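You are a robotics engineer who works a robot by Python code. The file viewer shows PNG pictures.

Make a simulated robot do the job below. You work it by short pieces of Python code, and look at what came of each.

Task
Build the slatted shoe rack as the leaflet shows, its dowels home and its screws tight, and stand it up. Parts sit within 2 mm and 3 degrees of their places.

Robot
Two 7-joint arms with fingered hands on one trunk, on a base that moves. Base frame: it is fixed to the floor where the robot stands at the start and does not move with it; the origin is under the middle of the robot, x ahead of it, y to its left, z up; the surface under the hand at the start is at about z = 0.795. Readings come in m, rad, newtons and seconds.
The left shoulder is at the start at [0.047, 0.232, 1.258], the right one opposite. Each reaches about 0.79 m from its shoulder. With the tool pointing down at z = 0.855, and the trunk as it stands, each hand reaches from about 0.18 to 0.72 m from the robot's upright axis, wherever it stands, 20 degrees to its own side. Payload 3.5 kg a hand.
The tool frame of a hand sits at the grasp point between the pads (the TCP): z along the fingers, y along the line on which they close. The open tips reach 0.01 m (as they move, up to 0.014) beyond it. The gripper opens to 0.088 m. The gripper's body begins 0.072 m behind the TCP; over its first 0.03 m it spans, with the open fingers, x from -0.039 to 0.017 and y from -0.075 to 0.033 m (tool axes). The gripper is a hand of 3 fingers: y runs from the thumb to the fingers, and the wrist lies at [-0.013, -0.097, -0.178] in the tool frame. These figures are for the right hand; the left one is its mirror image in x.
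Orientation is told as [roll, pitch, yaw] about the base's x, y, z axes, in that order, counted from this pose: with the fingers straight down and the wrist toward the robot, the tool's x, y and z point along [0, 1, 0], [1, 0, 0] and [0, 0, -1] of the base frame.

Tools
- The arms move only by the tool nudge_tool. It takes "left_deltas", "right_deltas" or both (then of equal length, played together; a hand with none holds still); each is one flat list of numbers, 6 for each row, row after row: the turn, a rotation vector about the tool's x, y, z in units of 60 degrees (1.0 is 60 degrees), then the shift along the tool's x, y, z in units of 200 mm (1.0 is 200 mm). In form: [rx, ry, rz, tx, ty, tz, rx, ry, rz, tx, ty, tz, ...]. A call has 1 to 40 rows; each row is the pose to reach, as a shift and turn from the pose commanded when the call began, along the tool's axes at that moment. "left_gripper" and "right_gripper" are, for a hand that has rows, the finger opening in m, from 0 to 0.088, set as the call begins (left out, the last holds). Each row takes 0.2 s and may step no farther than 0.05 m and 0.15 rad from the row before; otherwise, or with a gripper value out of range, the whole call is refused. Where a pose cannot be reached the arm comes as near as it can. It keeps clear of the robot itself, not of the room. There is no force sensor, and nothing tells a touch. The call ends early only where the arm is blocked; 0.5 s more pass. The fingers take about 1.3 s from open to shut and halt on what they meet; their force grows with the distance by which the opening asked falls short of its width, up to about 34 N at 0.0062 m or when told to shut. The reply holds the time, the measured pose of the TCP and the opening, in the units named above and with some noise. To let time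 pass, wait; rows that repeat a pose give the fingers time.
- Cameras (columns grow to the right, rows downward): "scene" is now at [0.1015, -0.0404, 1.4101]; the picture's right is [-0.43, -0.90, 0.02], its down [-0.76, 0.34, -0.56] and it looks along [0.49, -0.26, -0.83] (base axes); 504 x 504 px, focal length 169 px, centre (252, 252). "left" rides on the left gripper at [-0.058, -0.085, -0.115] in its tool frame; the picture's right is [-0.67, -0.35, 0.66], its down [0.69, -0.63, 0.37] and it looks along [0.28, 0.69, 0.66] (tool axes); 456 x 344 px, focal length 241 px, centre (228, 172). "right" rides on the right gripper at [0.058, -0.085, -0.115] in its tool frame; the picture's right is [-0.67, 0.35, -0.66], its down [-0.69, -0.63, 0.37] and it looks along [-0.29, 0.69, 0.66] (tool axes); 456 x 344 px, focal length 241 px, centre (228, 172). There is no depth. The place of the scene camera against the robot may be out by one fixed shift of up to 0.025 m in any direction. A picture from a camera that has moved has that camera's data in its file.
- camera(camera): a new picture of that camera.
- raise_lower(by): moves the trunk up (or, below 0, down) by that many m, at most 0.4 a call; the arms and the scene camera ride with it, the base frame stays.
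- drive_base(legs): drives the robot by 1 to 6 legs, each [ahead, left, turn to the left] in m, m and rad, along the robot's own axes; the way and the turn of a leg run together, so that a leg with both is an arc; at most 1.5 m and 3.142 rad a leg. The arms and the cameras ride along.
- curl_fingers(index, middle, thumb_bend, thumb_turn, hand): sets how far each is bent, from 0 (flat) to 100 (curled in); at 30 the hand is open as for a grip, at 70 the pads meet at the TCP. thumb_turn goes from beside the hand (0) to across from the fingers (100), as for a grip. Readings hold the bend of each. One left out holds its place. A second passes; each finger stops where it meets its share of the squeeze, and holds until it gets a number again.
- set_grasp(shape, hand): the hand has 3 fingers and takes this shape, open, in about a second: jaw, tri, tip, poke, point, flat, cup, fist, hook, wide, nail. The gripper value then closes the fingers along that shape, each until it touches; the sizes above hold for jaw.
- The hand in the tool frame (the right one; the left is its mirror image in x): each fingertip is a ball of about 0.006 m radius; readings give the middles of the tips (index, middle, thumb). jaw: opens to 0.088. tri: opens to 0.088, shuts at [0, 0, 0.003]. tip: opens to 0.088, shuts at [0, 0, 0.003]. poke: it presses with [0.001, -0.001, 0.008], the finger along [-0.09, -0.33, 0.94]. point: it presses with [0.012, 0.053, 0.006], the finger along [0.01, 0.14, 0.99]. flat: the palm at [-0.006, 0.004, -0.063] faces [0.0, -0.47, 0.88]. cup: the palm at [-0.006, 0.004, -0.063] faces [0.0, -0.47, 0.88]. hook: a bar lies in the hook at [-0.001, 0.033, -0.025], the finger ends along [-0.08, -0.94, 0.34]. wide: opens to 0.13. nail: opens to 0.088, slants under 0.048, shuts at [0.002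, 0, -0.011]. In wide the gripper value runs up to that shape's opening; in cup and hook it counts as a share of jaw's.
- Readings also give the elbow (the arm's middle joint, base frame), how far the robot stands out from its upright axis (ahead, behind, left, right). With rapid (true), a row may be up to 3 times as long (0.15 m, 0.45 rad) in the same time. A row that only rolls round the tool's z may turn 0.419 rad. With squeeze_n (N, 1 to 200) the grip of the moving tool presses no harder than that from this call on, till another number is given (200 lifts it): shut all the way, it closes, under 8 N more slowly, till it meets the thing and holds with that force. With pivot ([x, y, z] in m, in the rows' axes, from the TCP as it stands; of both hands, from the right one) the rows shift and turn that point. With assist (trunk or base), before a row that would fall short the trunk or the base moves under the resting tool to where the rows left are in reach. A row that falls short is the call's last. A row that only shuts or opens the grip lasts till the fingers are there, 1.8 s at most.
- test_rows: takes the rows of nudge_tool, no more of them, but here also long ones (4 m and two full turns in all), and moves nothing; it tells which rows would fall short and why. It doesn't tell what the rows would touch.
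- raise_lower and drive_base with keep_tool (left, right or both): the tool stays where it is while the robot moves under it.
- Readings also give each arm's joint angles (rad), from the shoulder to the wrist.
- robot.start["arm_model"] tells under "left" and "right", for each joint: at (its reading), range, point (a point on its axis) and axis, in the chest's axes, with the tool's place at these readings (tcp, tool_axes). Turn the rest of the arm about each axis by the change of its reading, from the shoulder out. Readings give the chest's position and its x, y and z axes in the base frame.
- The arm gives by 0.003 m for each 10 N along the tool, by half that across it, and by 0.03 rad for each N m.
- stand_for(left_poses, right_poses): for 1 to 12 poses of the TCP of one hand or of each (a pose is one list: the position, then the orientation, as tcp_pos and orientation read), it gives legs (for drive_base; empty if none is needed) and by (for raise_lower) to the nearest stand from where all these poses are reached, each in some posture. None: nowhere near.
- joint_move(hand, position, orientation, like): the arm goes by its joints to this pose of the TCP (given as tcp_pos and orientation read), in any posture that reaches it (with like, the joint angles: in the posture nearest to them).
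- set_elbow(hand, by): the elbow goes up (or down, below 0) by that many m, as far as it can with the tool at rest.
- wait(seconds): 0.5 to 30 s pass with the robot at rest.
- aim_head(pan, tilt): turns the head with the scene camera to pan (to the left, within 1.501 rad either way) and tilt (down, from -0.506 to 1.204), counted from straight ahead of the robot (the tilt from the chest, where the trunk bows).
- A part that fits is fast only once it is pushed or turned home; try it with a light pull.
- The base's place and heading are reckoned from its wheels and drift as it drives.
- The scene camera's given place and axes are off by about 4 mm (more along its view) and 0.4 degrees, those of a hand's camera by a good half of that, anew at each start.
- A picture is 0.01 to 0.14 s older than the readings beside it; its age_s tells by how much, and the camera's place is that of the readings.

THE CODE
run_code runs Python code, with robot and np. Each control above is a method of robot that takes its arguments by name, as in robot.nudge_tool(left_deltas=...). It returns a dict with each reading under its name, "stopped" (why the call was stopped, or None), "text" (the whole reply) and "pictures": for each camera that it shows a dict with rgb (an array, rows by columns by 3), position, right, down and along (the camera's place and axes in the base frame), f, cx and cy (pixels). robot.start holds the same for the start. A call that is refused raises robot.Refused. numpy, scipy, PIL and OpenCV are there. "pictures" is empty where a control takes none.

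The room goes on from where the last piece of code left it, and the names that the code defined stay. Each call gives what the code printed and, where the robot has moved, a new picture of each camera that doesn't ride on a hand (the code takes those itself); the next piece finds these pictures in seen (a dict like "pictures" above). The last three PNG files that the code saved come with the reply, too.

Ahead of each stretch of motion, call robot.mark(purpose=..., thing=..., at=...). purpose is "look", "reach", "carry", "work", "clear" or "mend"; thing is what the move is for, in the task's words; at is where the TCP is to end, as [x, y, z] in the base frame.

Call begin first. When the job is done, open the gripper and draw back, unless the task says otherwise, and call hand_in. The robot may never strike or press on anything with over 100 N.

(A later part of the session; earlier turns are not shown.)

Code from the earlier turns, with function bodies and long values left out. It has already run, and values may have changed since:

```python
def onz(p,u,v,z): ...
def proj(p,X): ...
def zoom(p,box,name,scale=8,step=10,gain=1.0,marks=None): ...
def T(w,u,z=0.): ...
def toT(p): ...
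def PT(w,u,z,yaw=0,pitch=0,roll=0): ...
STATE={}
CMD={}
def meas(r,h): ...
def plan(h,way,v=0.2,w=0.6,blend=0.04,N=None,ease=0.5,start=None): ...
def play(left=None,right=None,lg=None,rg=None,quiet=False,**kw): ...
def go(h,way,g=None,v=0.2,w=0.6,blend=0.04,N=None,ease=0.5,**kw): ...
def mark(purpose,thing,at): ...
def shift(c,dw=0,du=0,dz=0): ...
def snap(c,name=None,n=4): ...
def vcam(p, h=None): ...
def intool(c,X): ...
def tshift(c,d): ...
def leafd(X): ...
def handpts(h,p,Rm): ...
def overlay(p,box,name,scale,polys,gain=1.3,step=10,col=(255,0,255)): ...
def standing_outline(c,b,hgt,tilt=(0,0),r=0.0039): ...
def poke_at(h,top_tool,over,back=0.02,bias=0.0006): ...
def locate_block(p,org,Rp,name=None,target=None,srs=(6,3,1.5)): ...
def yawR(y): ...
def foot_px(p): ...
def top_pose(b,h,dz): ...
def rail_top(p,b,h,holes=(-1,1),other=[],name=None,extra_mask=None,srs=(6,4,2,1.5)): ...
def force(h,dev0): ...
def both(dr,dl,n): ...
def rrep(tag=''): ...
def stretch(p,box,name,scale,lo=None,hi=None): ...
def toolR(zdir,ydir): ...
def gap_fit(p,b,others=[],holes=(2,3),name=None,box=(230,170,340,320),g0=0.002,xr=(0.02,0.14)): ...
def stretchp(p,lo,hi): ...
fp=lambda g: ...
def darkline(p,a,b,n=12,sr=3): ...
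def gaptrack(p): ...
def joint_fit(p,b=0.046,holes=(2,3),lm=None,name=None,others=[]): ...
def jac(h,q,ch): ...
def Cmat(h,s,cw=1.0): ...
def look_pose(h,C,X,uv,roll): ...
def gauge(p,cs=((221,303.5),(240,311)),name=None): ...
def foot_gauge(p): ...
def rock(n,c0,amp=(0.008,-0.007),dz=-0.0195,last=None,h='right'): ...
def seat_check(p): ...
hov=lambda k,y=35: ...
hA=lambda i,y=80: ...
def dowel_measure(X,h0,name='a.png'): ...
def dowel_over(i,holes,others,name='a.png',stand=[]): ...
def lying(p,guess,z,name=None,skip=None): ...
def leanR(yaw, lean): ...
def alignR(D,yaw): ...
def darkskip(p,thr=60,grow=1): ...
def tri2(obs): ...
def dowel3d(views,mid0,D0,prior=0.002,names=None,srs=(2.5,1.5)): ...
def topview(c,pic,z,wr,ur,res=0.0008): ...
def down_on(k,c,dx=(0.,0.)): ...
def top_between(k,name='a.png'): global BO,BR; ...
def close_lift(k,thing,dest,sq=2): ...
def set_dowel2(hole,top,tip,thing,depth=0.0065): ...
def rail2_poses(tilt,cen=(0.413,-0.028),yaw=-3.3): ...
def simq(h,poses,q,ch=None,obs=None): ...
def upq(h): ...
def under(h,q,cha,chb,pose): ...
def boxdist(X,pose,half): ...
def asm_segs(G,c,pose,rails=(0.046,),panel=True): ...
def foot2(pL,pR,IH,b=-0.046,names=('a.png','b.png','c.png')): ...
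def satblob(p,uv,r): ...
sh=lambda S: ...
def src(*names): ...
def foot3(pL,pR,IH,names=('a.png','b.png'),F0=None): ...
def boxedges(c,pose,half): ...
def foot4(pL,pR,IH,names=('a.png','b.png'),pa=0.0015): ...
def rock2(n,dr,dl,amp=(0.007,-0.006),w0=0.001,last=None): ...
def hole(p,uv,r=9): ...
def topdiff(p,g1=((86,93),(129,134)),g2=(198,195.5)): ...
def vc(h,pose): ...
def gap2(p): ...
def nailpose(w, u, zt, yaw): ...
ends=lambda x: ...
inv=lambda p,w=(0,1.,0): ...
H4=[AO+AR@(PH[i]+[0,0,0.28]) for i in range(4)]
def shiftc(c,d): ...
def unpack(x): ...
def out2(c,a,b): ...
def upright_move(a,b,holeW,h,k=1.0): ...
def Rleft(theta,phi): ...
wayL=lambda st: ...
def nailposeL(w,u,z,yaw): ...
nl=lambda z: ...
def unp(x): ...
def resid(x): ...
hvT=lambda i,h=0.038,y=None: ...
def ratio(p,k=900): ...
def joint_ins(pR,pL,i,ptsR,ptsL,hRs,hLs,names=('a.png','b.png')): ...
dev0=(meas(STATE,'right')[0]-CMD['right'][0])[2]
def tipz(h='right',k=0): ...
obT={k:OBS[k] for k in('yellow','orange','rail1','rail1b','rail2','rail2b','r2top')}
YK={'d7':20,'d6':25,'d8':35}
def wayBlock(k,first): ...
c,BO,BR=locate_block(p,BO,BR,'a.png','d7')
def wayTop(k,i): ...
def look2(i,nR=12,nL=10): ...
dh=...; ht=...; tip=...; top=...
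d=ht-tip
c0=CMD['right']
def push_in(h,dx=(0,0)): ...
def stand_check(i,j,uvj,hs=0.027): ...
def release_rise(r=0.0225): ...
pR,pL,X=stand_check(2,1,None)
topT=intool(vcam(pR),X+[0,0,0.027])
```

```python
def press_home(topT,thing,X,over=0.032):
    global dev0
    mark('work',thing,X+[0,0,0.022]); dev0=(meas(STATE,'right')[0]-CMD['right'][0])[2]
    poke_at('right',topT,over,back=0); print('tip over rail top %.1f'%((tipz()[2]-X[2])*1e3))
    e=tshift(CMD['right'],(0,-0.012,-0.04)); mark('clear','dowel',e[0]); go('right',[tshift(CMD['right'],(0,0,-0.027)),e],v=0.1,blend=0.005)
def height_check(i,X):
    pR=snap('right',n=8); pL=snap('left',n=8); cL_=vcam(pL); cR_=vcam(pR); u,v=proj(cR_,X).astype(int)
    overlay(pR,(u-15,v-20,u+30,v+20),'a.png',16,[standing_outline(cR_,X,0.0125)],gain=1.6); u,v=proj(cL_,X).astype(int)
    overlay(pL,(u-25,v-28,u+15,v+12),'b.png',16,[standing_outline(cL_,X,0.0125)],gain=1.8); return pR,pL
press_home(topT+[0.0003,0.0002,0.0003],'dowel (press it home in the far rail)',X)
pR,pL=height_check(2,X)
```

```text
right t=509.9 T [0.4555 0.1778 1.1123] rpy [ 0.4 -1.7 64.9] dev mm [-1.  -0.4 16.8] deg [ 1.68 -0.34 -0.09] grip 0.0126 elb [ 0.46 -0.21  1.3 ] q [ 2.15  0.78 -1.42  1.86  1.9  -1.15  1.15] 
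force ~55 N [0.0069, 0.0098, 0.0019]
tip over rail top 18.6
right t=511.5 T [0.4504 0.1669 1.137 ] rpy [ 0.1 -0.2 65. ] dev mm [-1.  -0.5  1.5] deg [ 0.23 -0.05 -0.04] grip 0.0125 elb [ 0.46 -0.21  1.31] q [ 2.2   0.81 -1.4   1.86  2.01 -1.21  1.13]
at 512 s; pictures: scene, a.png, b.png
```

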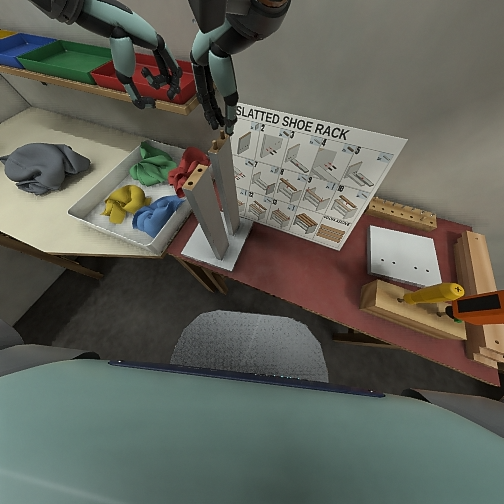

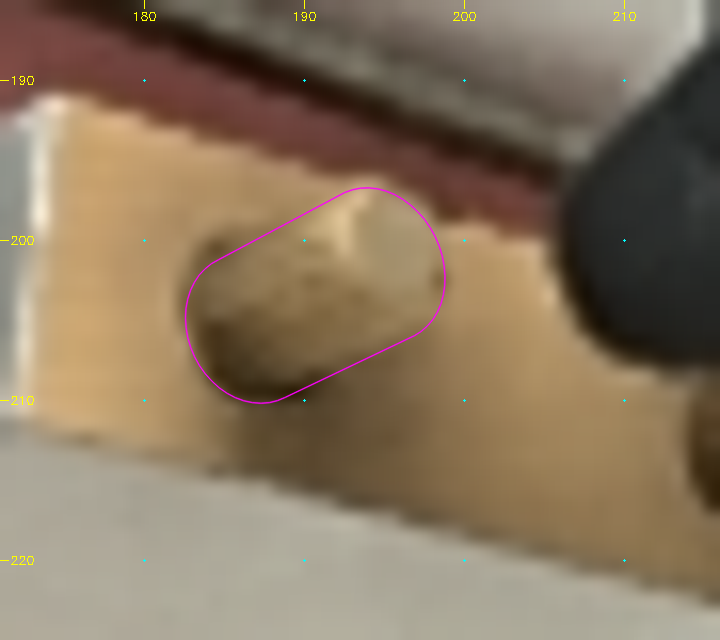

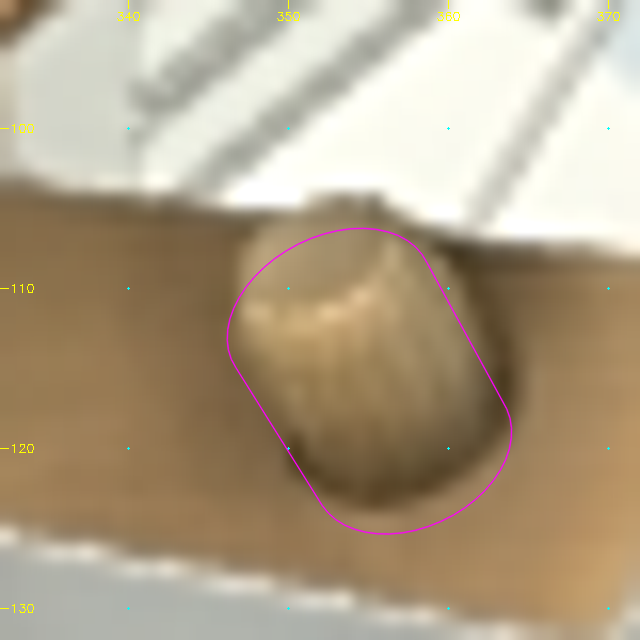

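```python
for P in((0.40,0.285,-30),(0.40,0.285,-50),(0.41,0.28,-65),(0.39,0.29,-40)):
    L2=PT(P[0],P[1],1.135,P[2]); c=vc('left',L2); ps=plan('left',[L2],v=0.1); r_=simq('left',ps,np.array(STATE['left_joint angles']),None,obT)
    print(P,toT(c['position']).round(3),[proj(c,H4[i]).round().tolist() for i in(0,1)],proj(c,H4[0]+[0,0,0.04]).round(),r_[0].round(2),{k:r_[1][k] for k in('e','m','body','rail1')},r_[2])
psR=plan('right',wayBlock('d6',[PT(0.47,0.04,1.14,50)]),v=0.23); print(len(psR),simq('right',psR,np.array(STATE['right_joint angles']),None,obT))
```

```text
(0.4, 0.285, -30) [0.299 0.28  1.247] [[377.0, 108.0], [330.0, 109.0]] [359.  69.] [ 2.05  1.65 -1.41  2.17  2.32 -1.22  0.52] {'e': 0.0, 'm': 0.339, 'body': 0.19, 'rail1': 0.089} [0.09 0.5  1.27]
(0.4, 0.285, -50) [0.303 0.315 1.247] [[329.0, 100.0], [291.0, 113.0]] [306.  66.] [ 1.95  1.61 -1.34  2.05  2.58 -1.28  0.05] {'e': 0.0, 'm': 0.282, 'body': 0.219, 'rail1': 0.089} [0.1  0.5  1.26]
(0.41, 0.28, -65) [0.324 0.334 1.247] [[309.0, 103.0], [276.0, 122.0]] [285.  71.] [ 1.89  1.52 -1.3   1.93  2.75 -1.41 -0.21] {'e': 0.0, 'm': 0.114, 'body': 0.228, 'rail1': 0.089} [0.13 0.5  1.26]
(0.39, 0.29, -40) [0.289 0.303 1.247] [[339.0, 98.0], [300.0, 106.0]] [317.  63.] [ 2.    1.68 -1.37  2.14  2.47 -1.24  0.26] {'e': 0.0, 'm': 0.372, 'body': 0.202, 'rail1': 0.09} [0.08 0.51 1.26]
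18 (array([ 1.41461867,  1.57846241, -1.83780174,  1.35081474,  2.42652121,
       -0.44223084, -0.38890149]), {'e': 0.0, 'm': 0.199, 'yellow': 0.131, 'orange': 0.09, 'rail1': 0.081, 'rail1b': 0.049, 'rail2': 0.034, 'rail2b': 0.044, 'r2top': 0.023, 'leaf': 0.081, 'body': 0.148}, array([ 0.4 , -0.45,  1.18]))
at 512 s; pictures: none, as the robot has not moved
```

```python
LT2=PT(0.392,0.283,1.135,-24); c=vc('left',LT2); print([proj(c,H4[i]).round().tolist() for i in(0,1)])
psL=plan('left',[LT2],v=0.1); r_=simq('left',psL,np.array(STATE['left_joint angles']),None,obT); print(r_)
mark('reach','dowel (d6 in the block)',hov('d6')[0])
play(left=[CMD['left']]*5+psL+[psL[-1]]*(len(psR)-len(psL)-5),right=psR,rg=0.017)
p=snap('right'); c,BO,BR=locate_block(p,BO,BR,'a.png','d6'); print(toT(BO))
```

```text
[[377.0, 115.0], [332.0, 112.0]]
(array([ 2.0927234 ,  1.67278128, -1.42633773,  2.23361978,  2.25338982,
       -1.23973093,  0.69253633]), {'e': 0.0, 'm': 0.28, 'yellow': 0.555, 'orange': 0.615, 'rail1': 0.085, 'rail1b': 0.079, 'rail2': 0.083, 'rail2b': 0.085, 'r2top': 0.077, 'leaf': 0.201, 'body': 0.176}, array([0.08, 0.5 , 1.27]))
left t=516.2 T [0.3907 0.2816 1.1356] rpy [  0.2   0.1 -24. ] dev mm [-1.3 -1.4  0.6] deg [ 0.18 -0.02  0.03] grip 0.0236 elb [0.08 0.5  1.27] q [ 2.08  1.69 -1.4   2.24  2.26 -1.25  0.69] 
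right t=516.2 T [ 0.7255 -0.3728  0.8606] rpy [ 0.2 -0.1 24.9] dev mm [ 0.8 -1.2  1.6] deg [ 0.23  0.04 -0.09] grip 0.0159 elb [ 0.39 -0.46  1.19] q [ 1.44  1.59 -1.86  1.37  2.41 -0.44 -0.37] 
 fit [ 0.7266 -0.2205  0.8243] yaw 0.12 sd mm [0.16 0.08 0.17] blobs [[0.0, -0.2], [0.1, -0.0], [0.1, -0.1], [0.2, 0.0], [0.2, -0.0], [0.3, 0.0]] edges [(24, 0.1), (20, 0.3), (23, -1.1), (24, -0.0)]
[ 0.72655603 -0.22047331  0.8242578 ]
at 516 s; pictures: scene, a.png
```

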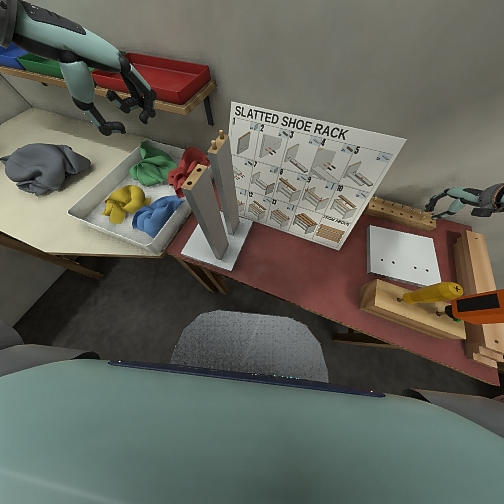

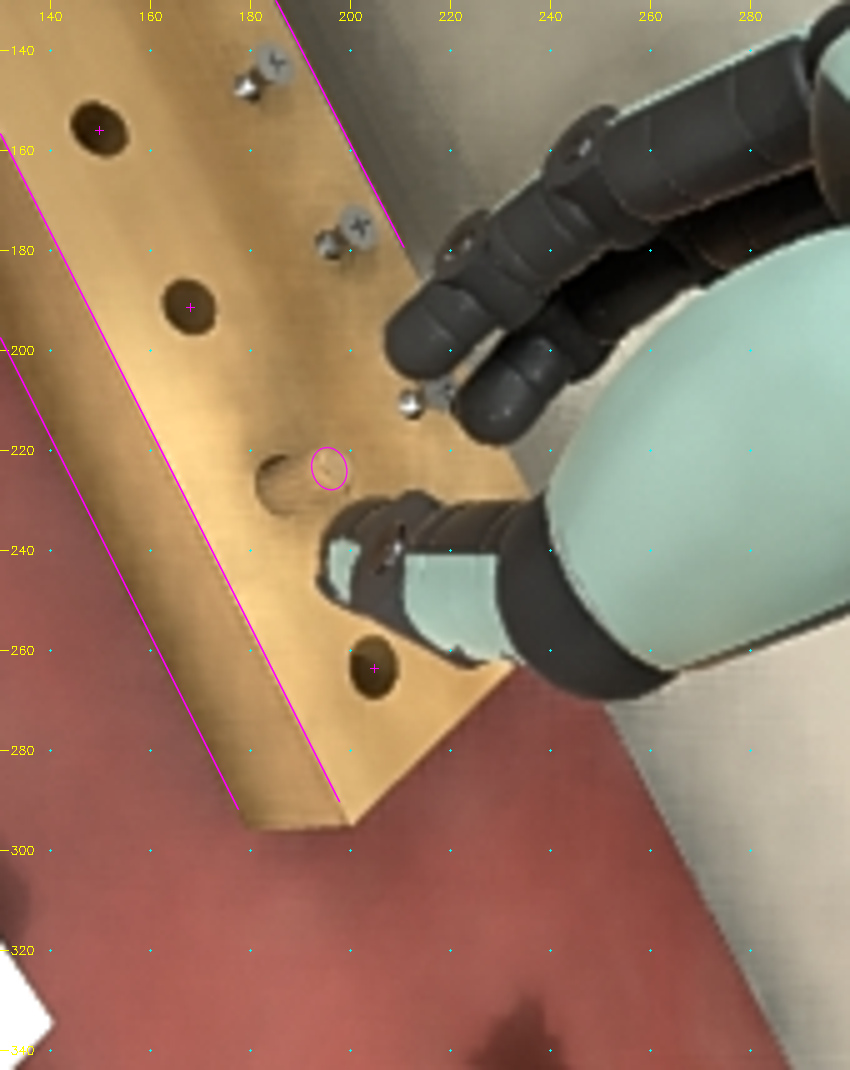

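```python
down_on('d6',c)
def between():
    p=snap('right',n=6); zoom(p,(190,190,245,245),'a.png',14,10,1.6,marks=[(219.8,217.6)]); print(STATE['right_fingertips']); return p
p=between()
```

```text
right t=517.5 T [ 0.7263 -0.3713  0.8331] rpy [ 0.2 -0.1 24.9] dev mm [-0.  -1.5  1.3] deg [ 0.23  0.04 -0.09] grip 0.016 elb [ 0.4  -0.45  1.17] q [ 1.35  1.54 -1.81  1.33  2.44 -0.39 -0.43] 
[[0.0074, 0.0143, 0.0023], [-0.0076, 0.0149, 0.0027], [0.0008, -0.0145, 0.0032]]
at 517 s; pictures: scene, a.png
```

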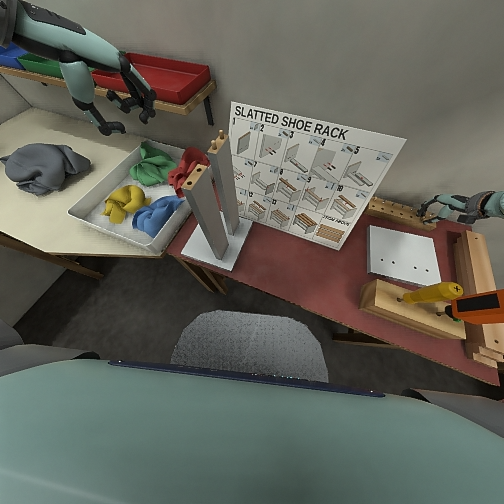

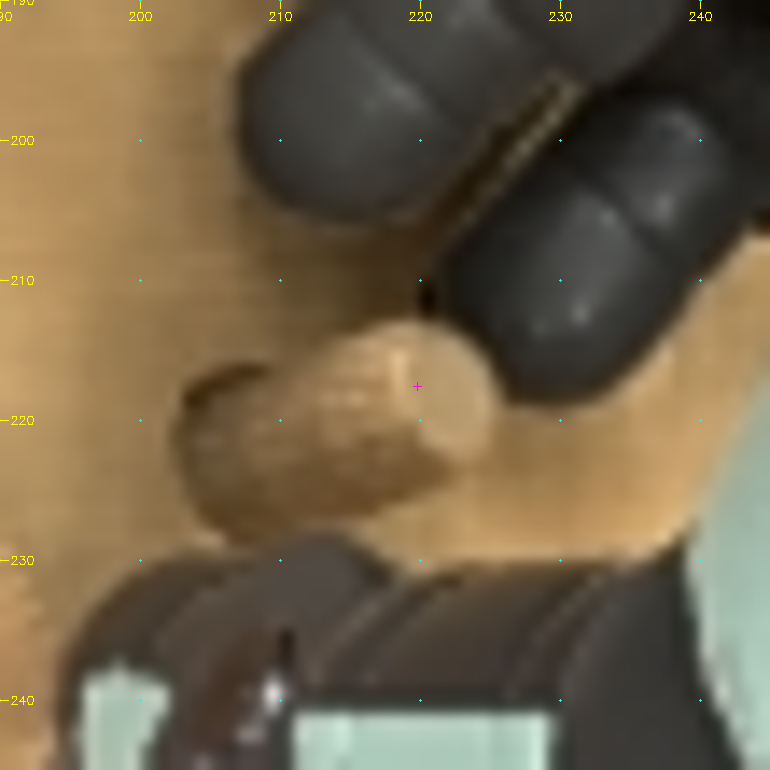

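```python
CMD['right']=CMD['right']; play(right=[tshift(CMD['right'],(-0.0011,0.0004,0))],quiet=True)
pk=close_lift('d6','dowel (to the near rail\'s far hole)',H4[1]+[0,0,0.021])
```

```text
right t=518.9 T [ 0.7269 -0.3714  0.8342] rpy [ 0.1 -0.1 24.9] dev mm [-0.2 -0.7  2.4] deg [ 0.13 -0.   -0.09] grip 0.0 elb [ 0.4  -0.45  1.17] q [ 1.35  1.54 -1.81  1.32  2.44 -0.4  -0.44] 
[[0.0076, 0.0043, 0.005], [-0.0073, 0.0061, 0.005], [-0.0003, -0.0085, 0.004]]
right t=520.8 T [ 0.7262 -0.3727  0.8684] rpy [ 0.1 -0.1 24.9] dev mm [-0.9 -2.   1.6] deg [ 0.13 -0.   -0.09] grip 0.0 elb [ 0.39 -0.46  1.19] q [ 1.44  1.6  -1.83  1.37  2.38 -0.47 -0.33] 
[[0.0087, 0.0064, 0.0035], [-0.0068, 0.0076, 0.0026], [0.0006, -0.006, 0.0037]]
 dowel top [ 0.0007  0.0017 -0.0048] tip [0.0008 0.0017 0.0252] n 5 rms 0.07
at 521 s; pictures: scene, a.png
```

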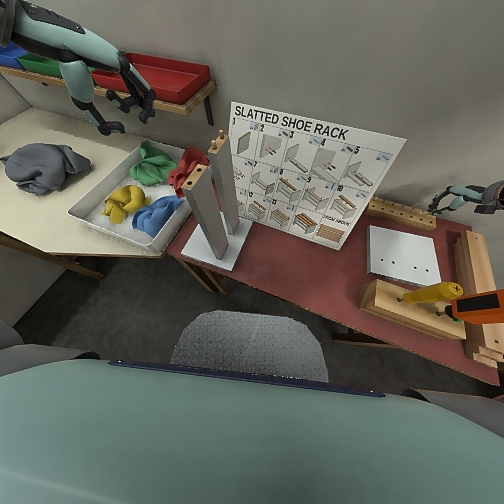

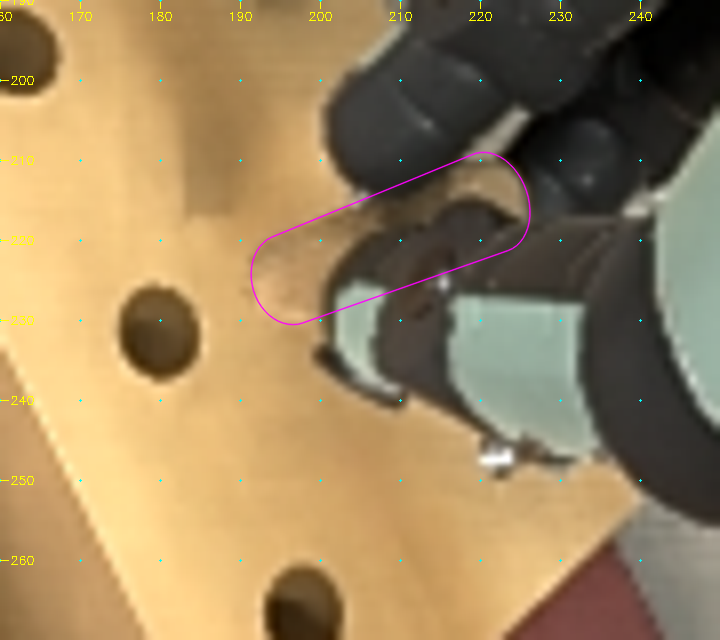

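```python
YT=58
ps=plan('right',wayTop('d6',1),v=0.2); r_=simq('right',ps,np.array(STATE['right_joint angles']),None,obT); print(len(ps),r_)
assert r_[1]['e']<0.002 and r_[1]['m']>0.08 and r_[0][4]>1
play(right=ps); print(STATE['right_fingertips'])
pR,pL=look2(1)
```

```text
21 (array([ 2.31909844,  0.69429186, -1.43249832,  1.91675907,  1.95790861,
       -1.25645712,  1.4841369 ]), {'e': 0.0, 'm': 0.127, 'yellow': 0.126, 'orange': 0.096, 'rail1': 0.026, 'rail1b': 0.012, 'rail2': 0.048, 'rail2b': 0.079, 'r2top': 0.042, 'leaf': 0.056, 'body': 0.107}, array([ 0.44, -0.18,  1.34]))
right t=525.5 T [0.3924 0.1861 1.1312] rpy [-0.2  0.1 58.1] dev mm [-2.6 -0.7  0.7] deg [-0.14 -0.12  0.08] grip 0.0 elb [ 0.43 -0.17  1.34] q [ 2.34  0.7  -1.44  1.92  1.97 -1.25  1.48] 
[[0.0068, 0.0047, 0.0039], [-0.0079, 0.0076, 0.0032], [0.0002, -0.0053, 0.0016]]
at 525 s; pictures: scene, a.png, b.png, c.png
```

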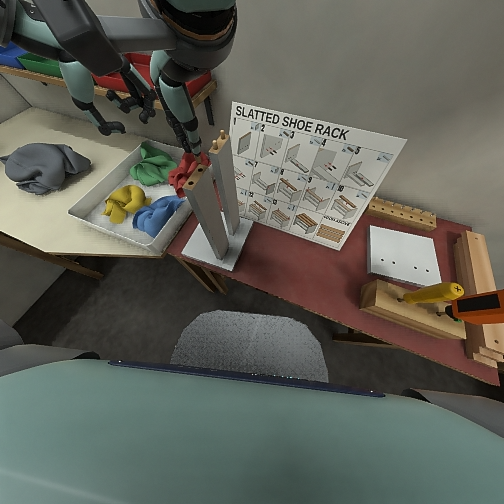

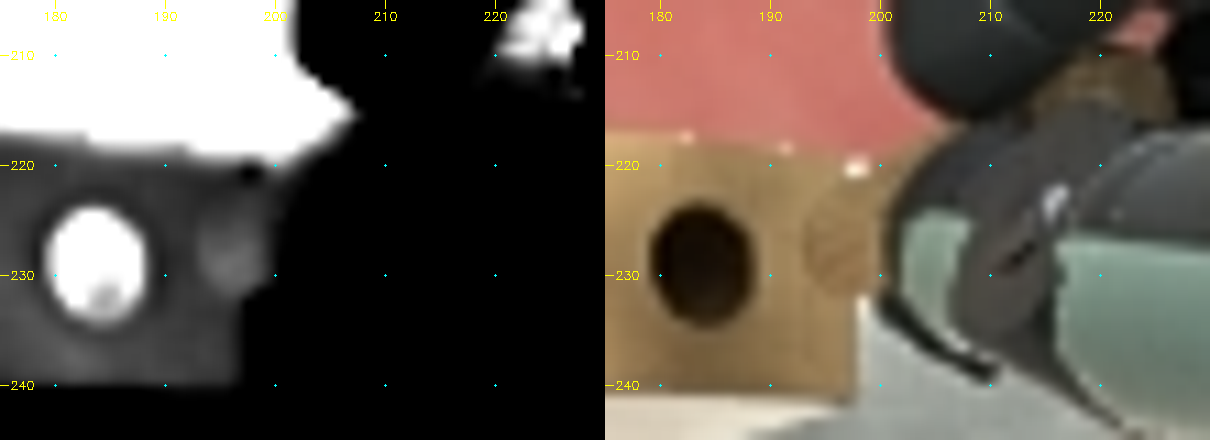

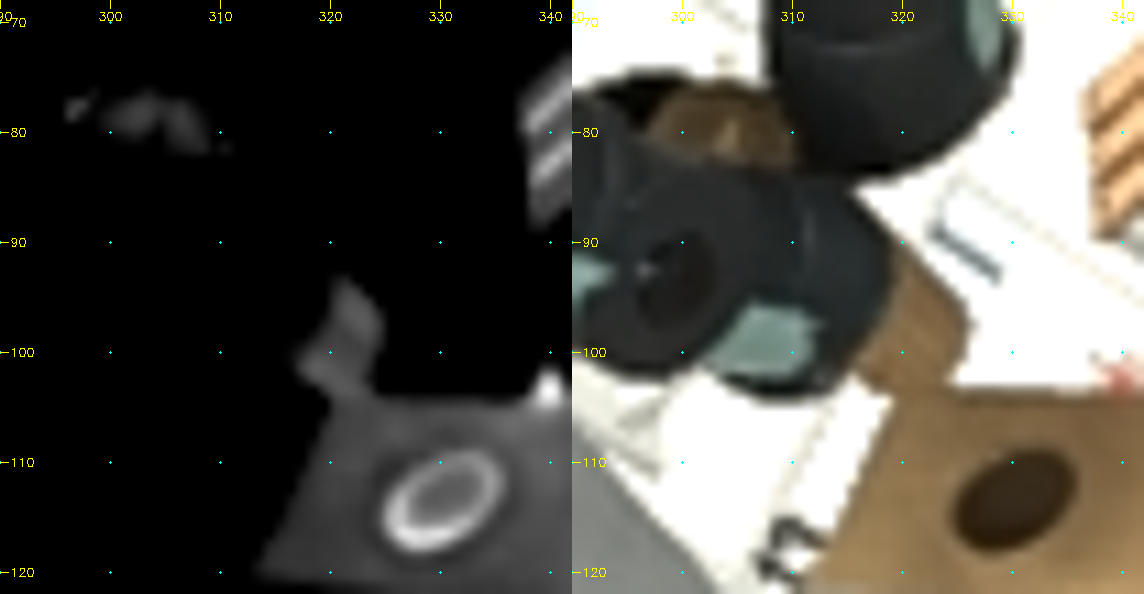

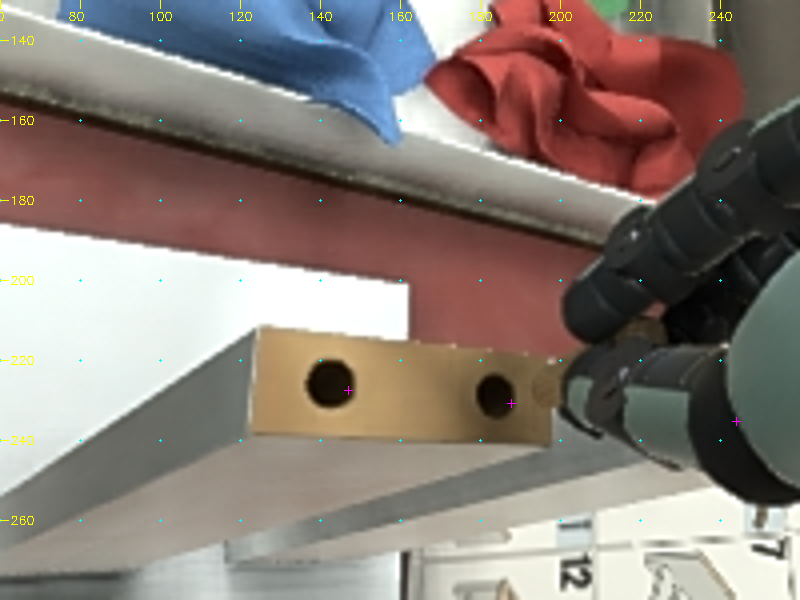

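```python
ptsR=np.array([[193,227],[194,230.5],[197,232],[194.5,222.7],[198,221],[201.5,218.8],[205.5,216],[226.8,214],[224,209.8],[221,209]])
ptsL=np.array([[319.5,89.5],[323,93],[325.8,96],[326.2,98.5],[324.3,102.8],[315.8,102],[318.5,103.7],[304,75.3],[300,76.3],[297,79.5]])
top,tip,ht,dh=joint_ins(pR,pL,1,ptsR,ptsL,{1:hole(pR,(183.8,229),8),0:hole(pR,(142.5,225.5),11)},{1:hole(pL,(330,113.5),9),0:hole(pL,(375.5,117),12)},names=('d.png','e.png'))
d=ht-tip; assert np.abs(d[:2]).max()<0.007
c0=CMD['right']; mark('work','dowel (into the near rail\'s far hole)',tshift(c0,d+[0,0,0.0065])[0])
go('right',[tshift(c0,d-[0,0,0.003])],N=2); print(STATE['right_fingertips'])
pR,pL=look2(1)
```

```text
top [-0.2  4.  -3.7] tip [-1.6  1.1 26.2] hole [ 0.9  1.6 40. ] hole-tip [ 2.5  0.5 13.9] cam off [-0.1 -0.8 -1.7] dh [-2.5  1.1 -1.4] rms 0.84
right t=526.9 T [0.3914 0.1864 1.1199] rpy [ 0.1 -0.2 58.1] dev mm [-1.8 -2.1  0.3] deg [ 0.18 -0.04  0.08] grip 0.0 elb [ 0.43 -0.18  1.34] q [ 2.33  0.69 -1.45  1.95  1.92 -1.23  1.52] 
[[0.0068, 0.0047, 0.0039], [-0.0079, 0.0076, 0.0032], [0.0002, -0.0053, 0.0016]]
at 527 s; pictures: scene, a.png, b.png, c.png
```

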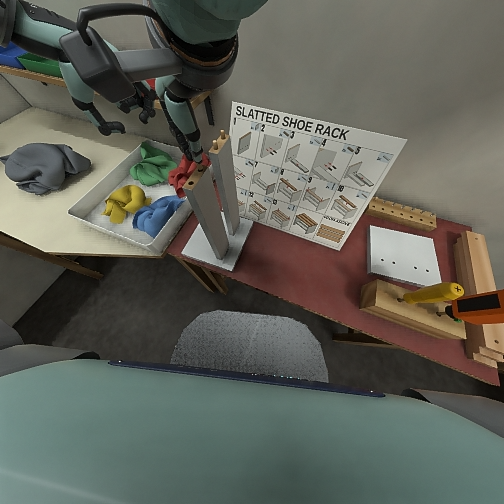

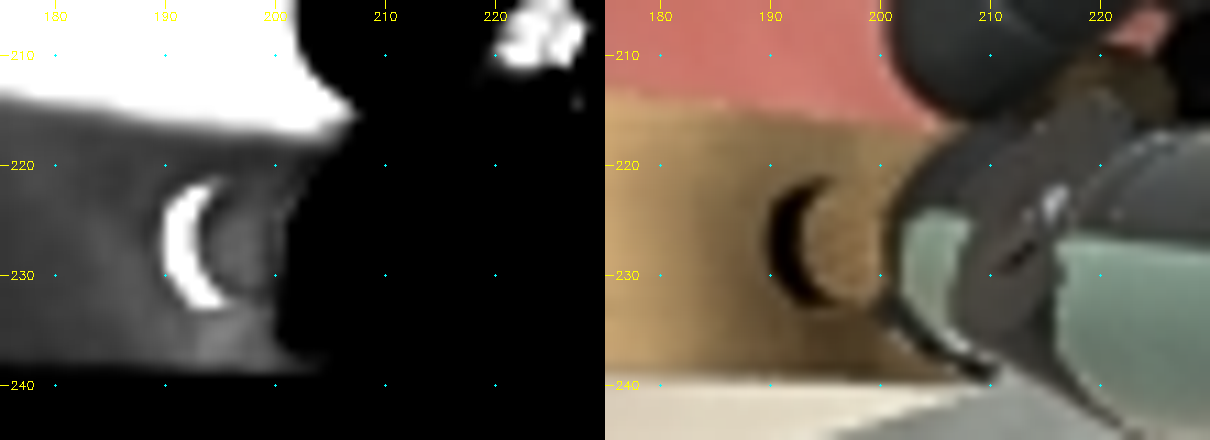

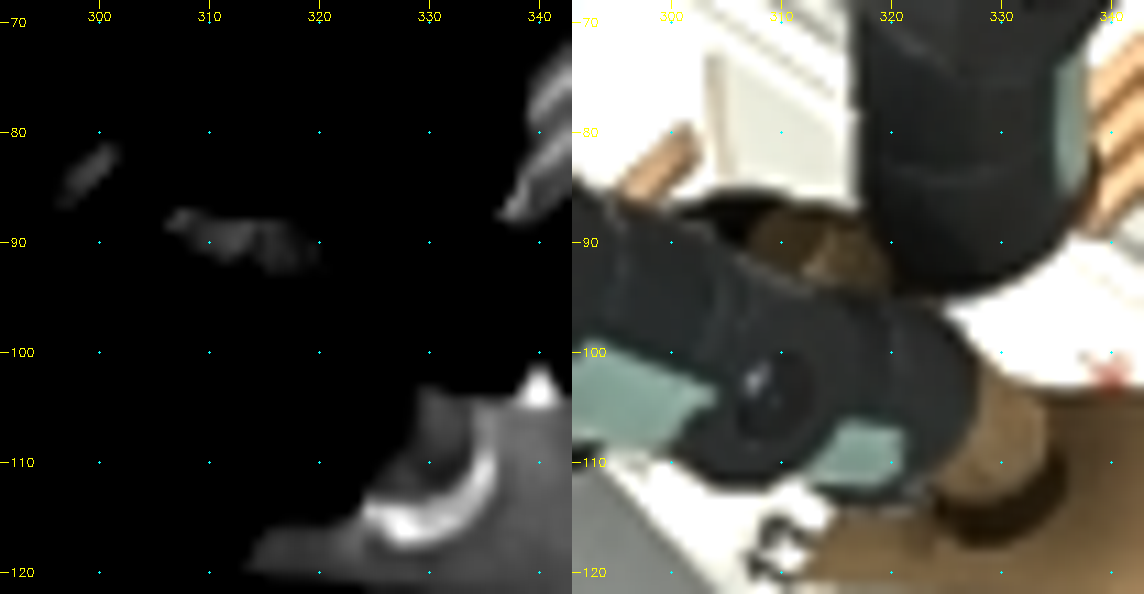

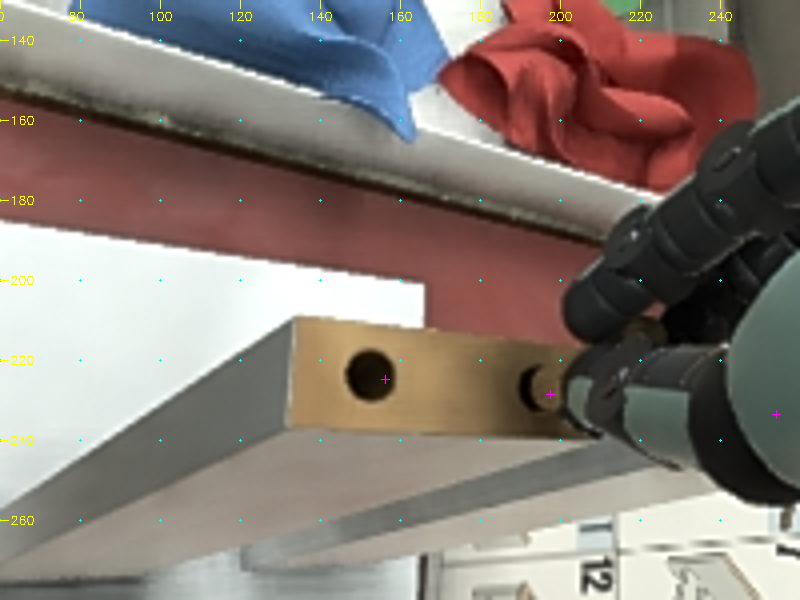

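```python
push_in(0.0033,(0.0005,0.0004))
pR,pL,X=stand_check(1,0,None)
```

```text
right t=528.2 T [0.3912 0.1849 1.1102] rpy [ 0.1 -0.2 58.1] dev mm [-1.5 -2.1  0.7] deg [ 0.18 -0.04  0.08] grip 0.0001 elb [ 0.44 -0.18  1.33] q [ 2.31  0.69 -1.46  1.96  1.89 -1.22  1.53] 
[[0.0068, 0.0047, 0.0039], [-0.0078, 0.0064, 0.0037], [0.0002, -0.0053, 0.0016]]
top in tool [-0.4  2.7 -7.9]
at 528 s; pictures: scene, a.png, b.png
```

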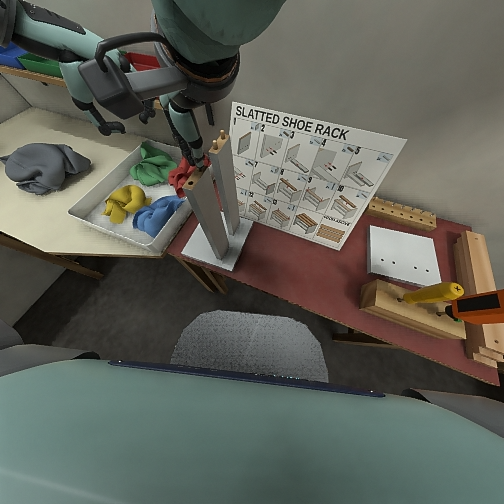

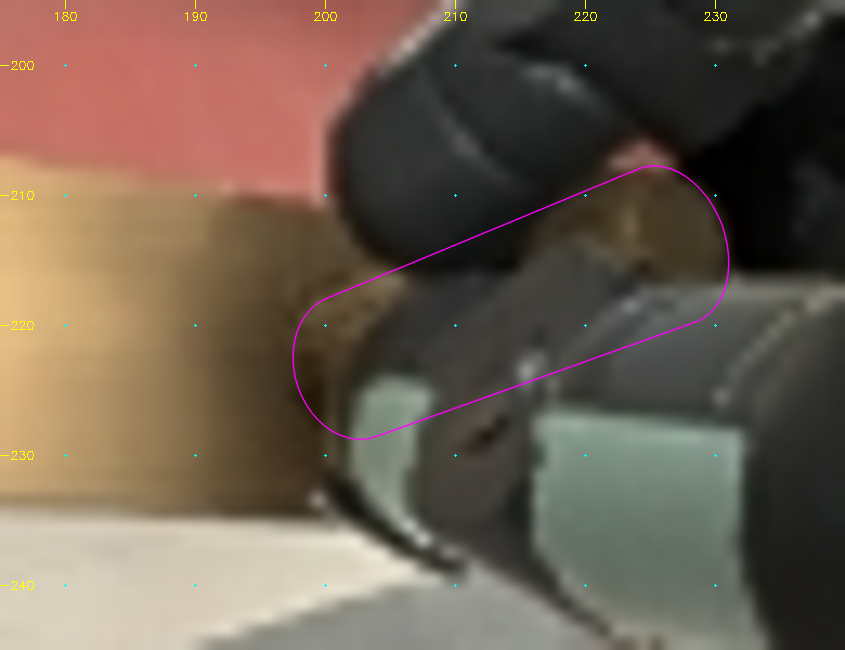

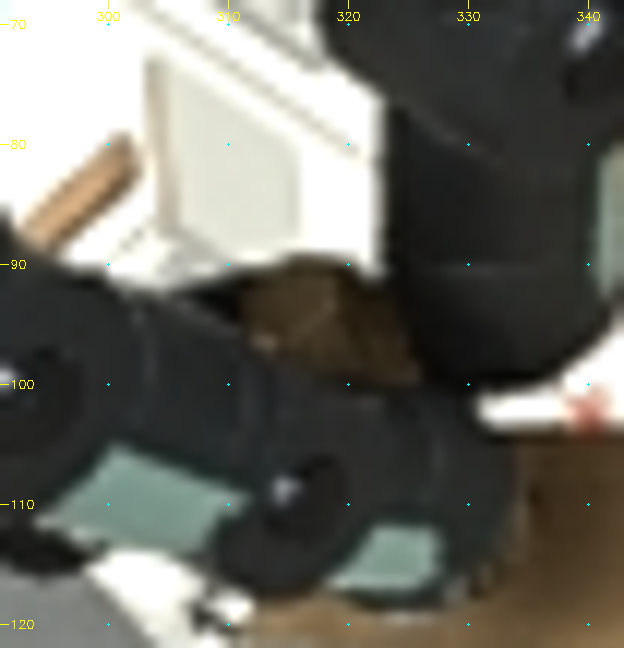

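```python
release_rise(0.0225); print(STATE['right_fingertips'])
pR,pL,X=stand_check(1,0,None); topT=intool(vcam(pR),X+[0,0,0.027])
```

```text
right t=530.3 T [0.3908 0.1856 1.1327] rpy [ 0.1 -0.1 58.1] dev mm [-1.9 -1.4  0.7] deg [0.08 0.02 0.08] grip 0.0111 elb [ 0.43 -0.18  1.34] q [ 2.34  0.7  -1.44  1.93  1.97 -1.25  1.49] 
[[0.0084, 0.0125, 0.0038], [-0.0066, 0.0124, 0.0027], [-0.0004, -0.0128, 0.0035]]
top in tool [-0.9  3.4 14.6]
at 530 s; pictures: scene, a.png, b.png
```

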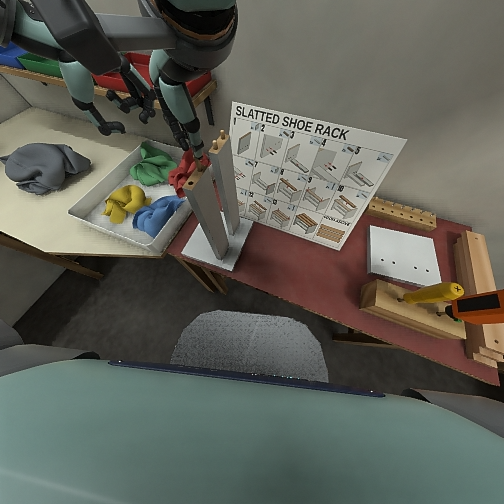

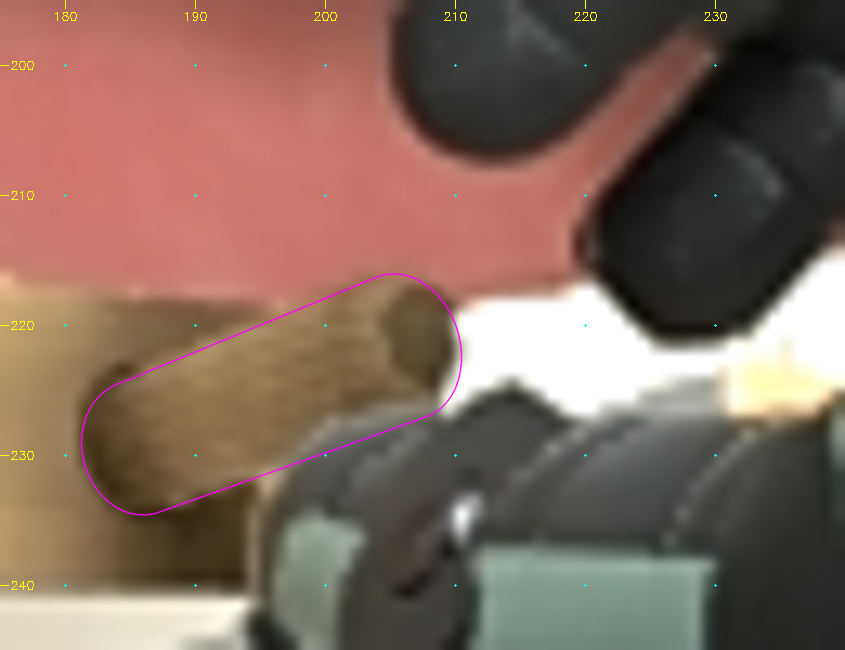

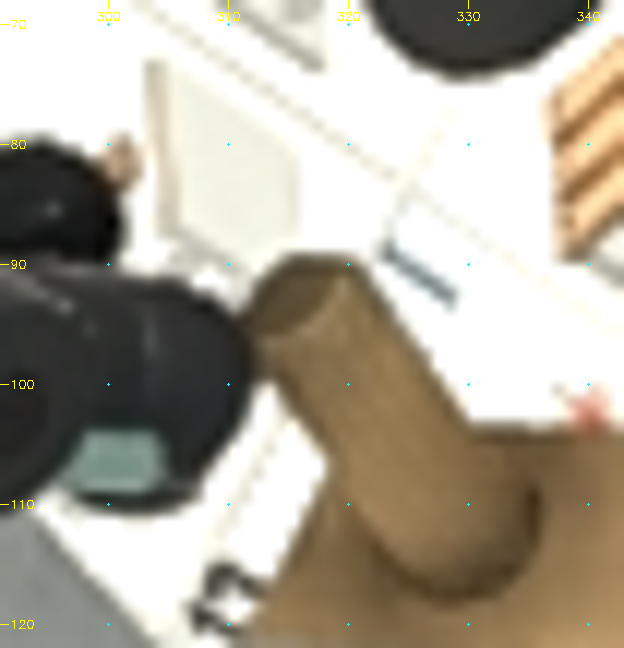

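```python
press_home(np.array([-0.0006,0.003,0.014]),'dowel (press it home in the near rail)',X)
pR,pL=height_check(1,X)
```

```text
right t=532.8 T [0.3969 0.1751 1.1122] rpy [ 0.6 -1.8 57.9] dev mm [ 1.2  0.4 16.7] deg [ 1.81 -0.46 -0.14] grip 0.0128 elb [ 0.44 -0.19  1.34] q [ 2.29  0.74 -1.46  2.01  1.85 -1.2   1.55] 
force ~53 N [0.0072, 0.0094, 0.0014]
tip over rail top 20.0
right t=534.3 T [0.388  0.1637 1.1361] rpy [ 0.1 -0.1 58.1] dev mm [-1.3 -0.8  0.6] deg [0.16 0.04 0.14] grip 0.0123 elb [ 0.43 -0.2   1.35] q [ 2.35  0.77 -1.43  2.01  1.98 -1.25  1.5 ]
at 534 s; pictures: scene, a.png, b.png
```

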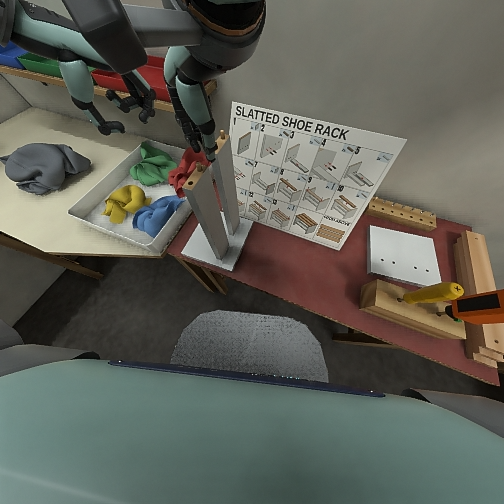

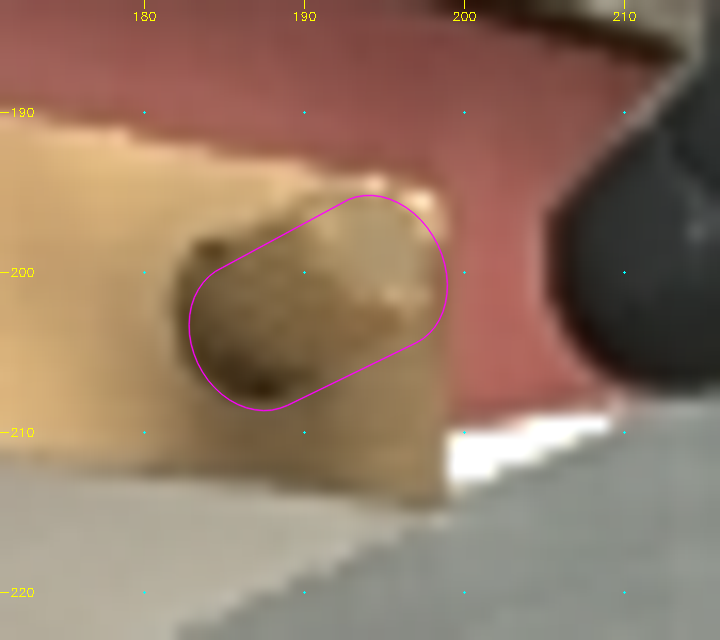

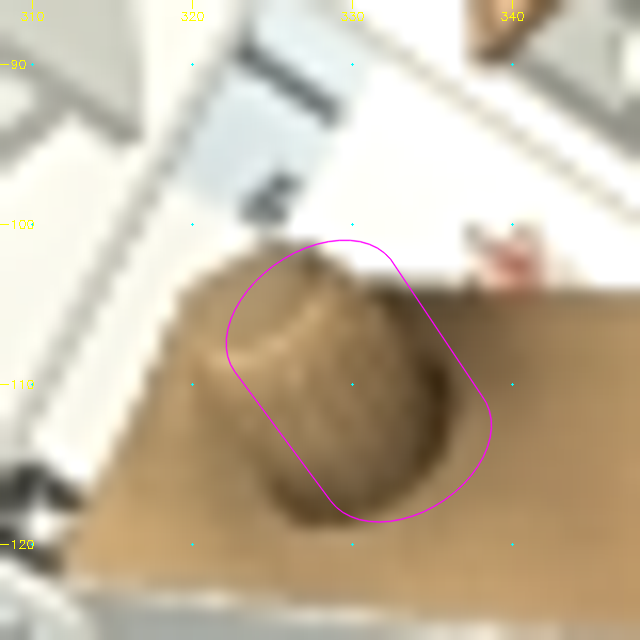

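```python
YK['d8']=30
psR=plan('right',wayBlock('d8',[PT(0.44,0.04,1.14,45)]),v=0.23); r_=simq('right',psR,np.array(STATE['right_joint angles']),None,obT); print(len(psR),r_); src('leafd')
print([round(min(leafd(a)-r for a,r in handpts('right',*p_)),3) for p_ in psR])
```

```text
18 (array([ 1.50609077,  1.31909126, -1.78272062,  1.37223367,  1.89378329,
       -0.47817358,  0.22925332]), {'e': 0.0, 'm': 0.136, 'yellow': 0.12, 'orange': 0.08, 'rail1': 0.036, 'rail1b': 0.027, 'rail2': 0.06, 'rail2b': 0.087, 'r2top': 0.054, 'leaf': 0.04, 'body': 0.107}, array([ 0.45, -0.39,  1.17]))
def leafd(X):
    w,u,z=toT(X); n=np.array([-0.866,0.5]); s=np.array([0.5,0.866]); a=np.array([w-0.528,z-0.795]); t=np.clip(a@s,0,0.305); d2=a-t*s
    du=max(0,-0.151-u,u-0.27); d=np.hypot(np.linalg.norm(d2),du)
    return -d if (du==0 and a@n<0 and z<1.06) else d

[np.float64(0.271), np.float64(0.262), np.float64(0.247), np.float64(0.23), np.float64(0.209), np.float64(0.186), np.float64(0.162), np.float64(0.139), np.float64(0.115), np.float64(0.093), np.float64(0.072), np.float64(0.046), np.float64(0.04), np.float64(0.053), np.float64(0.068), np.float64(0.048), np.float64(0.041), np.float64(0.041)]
at 534 s; pictures: none, as the robot has not moved
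```

```python
mark('reach','dowel (d8 in the block)',hov('d8')[0])
play(right=psR,rg=0.017)
p=snap('right','R57',n=6); c,BO,BR=locate_block(p,BO,BR,'a.png','d8'); print(toT(BO)); zoom(p,(0,0,456,344),'b.png',2,50,1.2)
```

```text
right t=538.3 T [ 0.7534 -0.2262  0.8593] rpy [-0.1 -0.4 30.2] dev mm [-3.2 -5.8  1. ] deg [ 0.15 -0.38  0.18] grip 0.0136 elb [ 0.45 -0.4   1.17] q [ 1.5   1.33 -1.77  1.39  1.88 -0.48  0.23] 
 fit [ 0.7264 -0.2211  0.8237] yaw 0.32 sd mm [0.15 0.09 0.35] blobs [[0.0, -0.1], [0.2, 0.0], [0.4, 0.2]] edges [(24, 0.1), (24, 0.3), (16, -0.5), (24, -0.1)]
[ 0.72643173 -0.22109188  0.8236994 ]
at 538 s; pictures: scene, a.png, b.png
```

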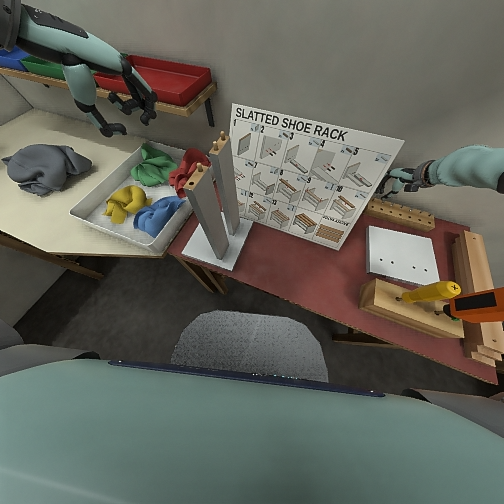

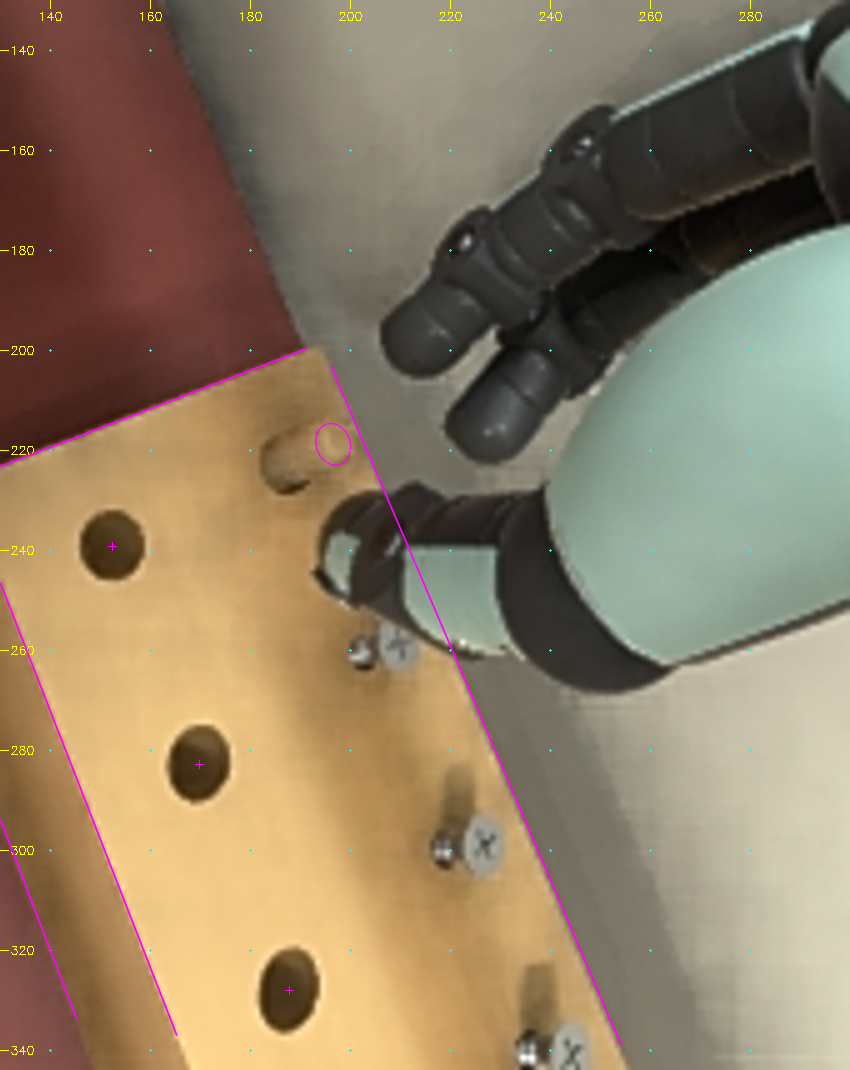

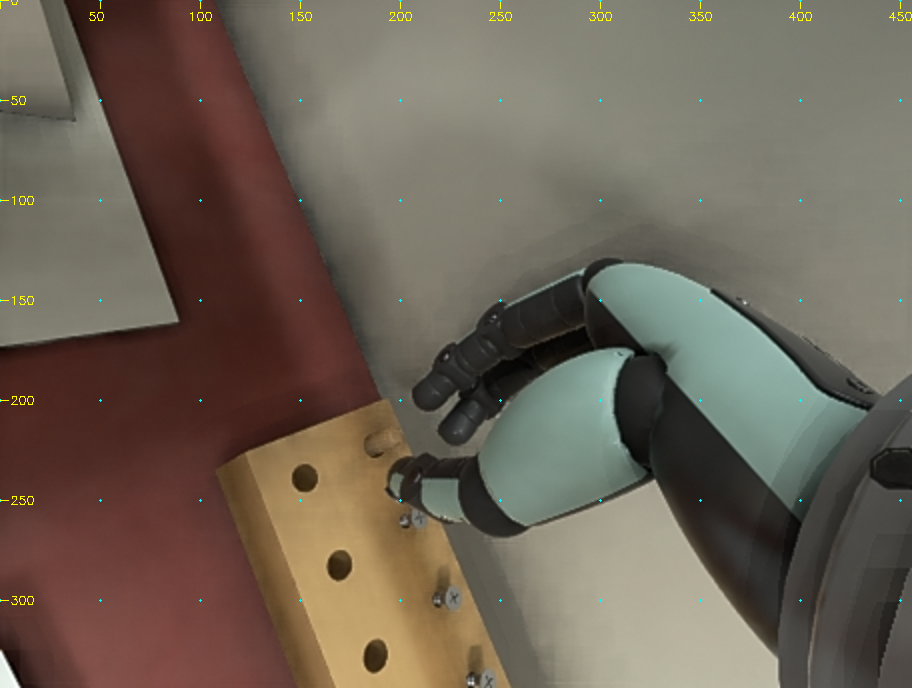

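```python
print(STATE['right_fingertips'],STATE['right_bend'])
print([toT(onz(c,*uv,0.7955)).round(4) for uv in((108,0),(150,100),(190,195))])
print(toT(onz(c,193,200,BO[2])).round(4),toT(onz(c,253,338,BO[2])).round(4))
```

```text
[[0.007, 0.0154, 0.0048], [-0.0074, 0.0105, 0.0027], [0.0, -0.0144, 0.0029]] [61.0, 66.0, 64.0, 100.0]
[array([0.7913, 0.0207, 0.7955]), array([ 0.7912, -0.0973,  0.7955]), array([ 0.7912, -0.1992,  0.7955])]
[ 0.7697 -0.2066  0.8237] [ 0.7714 -0.3197  0.8237]
at 538 s; pictures: none, as the robot has not moved
```

```python
zb=BO[2]; Ry=yawR(20); tm=np.array([0,0.0145,0.003])
fp=lambda w,u,z:(T(w,u,z)-Ry@tm,Ry)
mark('mend','dowel block (pull it 2 cm off the wall)',fp(0.706,-0.311,zb+0.0035)[0])
way=[shift(CMD['right'],dw=-0.02,du=-0.012,dz=0.004),fp(0.728,-0.30,zb+0.03),fp(0.728,-0.311,zb+0.015)]
ps=plan('right',way,v=0.14,blend=0.015)+plan('right',[fp(0.728,-0.311,zb+0.003)],start=way[-1],N=2)
print(simq('right',ps,np.array(STATE['right_joint angles']),None,obT))
play(right=ps); print(STATE['right_fingertips'])
p=snap('right',n=4); zoom(p,(120,120,300,300),'a.png',5,20,1.4)
```

```text
(array([ 1.43599268,  1.5007036 , -1.88770638,  1.49585306,  1.67396995,
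       -0.3130056 ,  0.42022618]), {'e': 0.0, 'm': 0.678, 'yellow': 0.122, 'orange': 0.069, 'rail1': 0.371, 'rail1b': 0.388, 'rail2': 0.414, 'rail2b': 0.401, 'r2top': 0.415, 'leaf': 0.042, 'body': 0.428}, array([ 0.41, -0.44,  1.18]))
right t=540.5 T [ 0.7142 -0.3185  0.8328] rpy [ 0.1 -0.4 20. ] dev mm [-0.1 -2.5  3.1] deg [ 0.24 -0.34 -0.02] grip 0.0157 elb [ 0.41 -0.45  1.18] q [ 1.44  1.52 -1.88  1.52  1.65 -0.31  0.44] 
[[0.0069, 0.0138, 0.0025], [-0.0078, 0.0135, 0.0024], [0.0, -0.0144, 0.0029]]
at 541 s; pictures: scene, a.png
```

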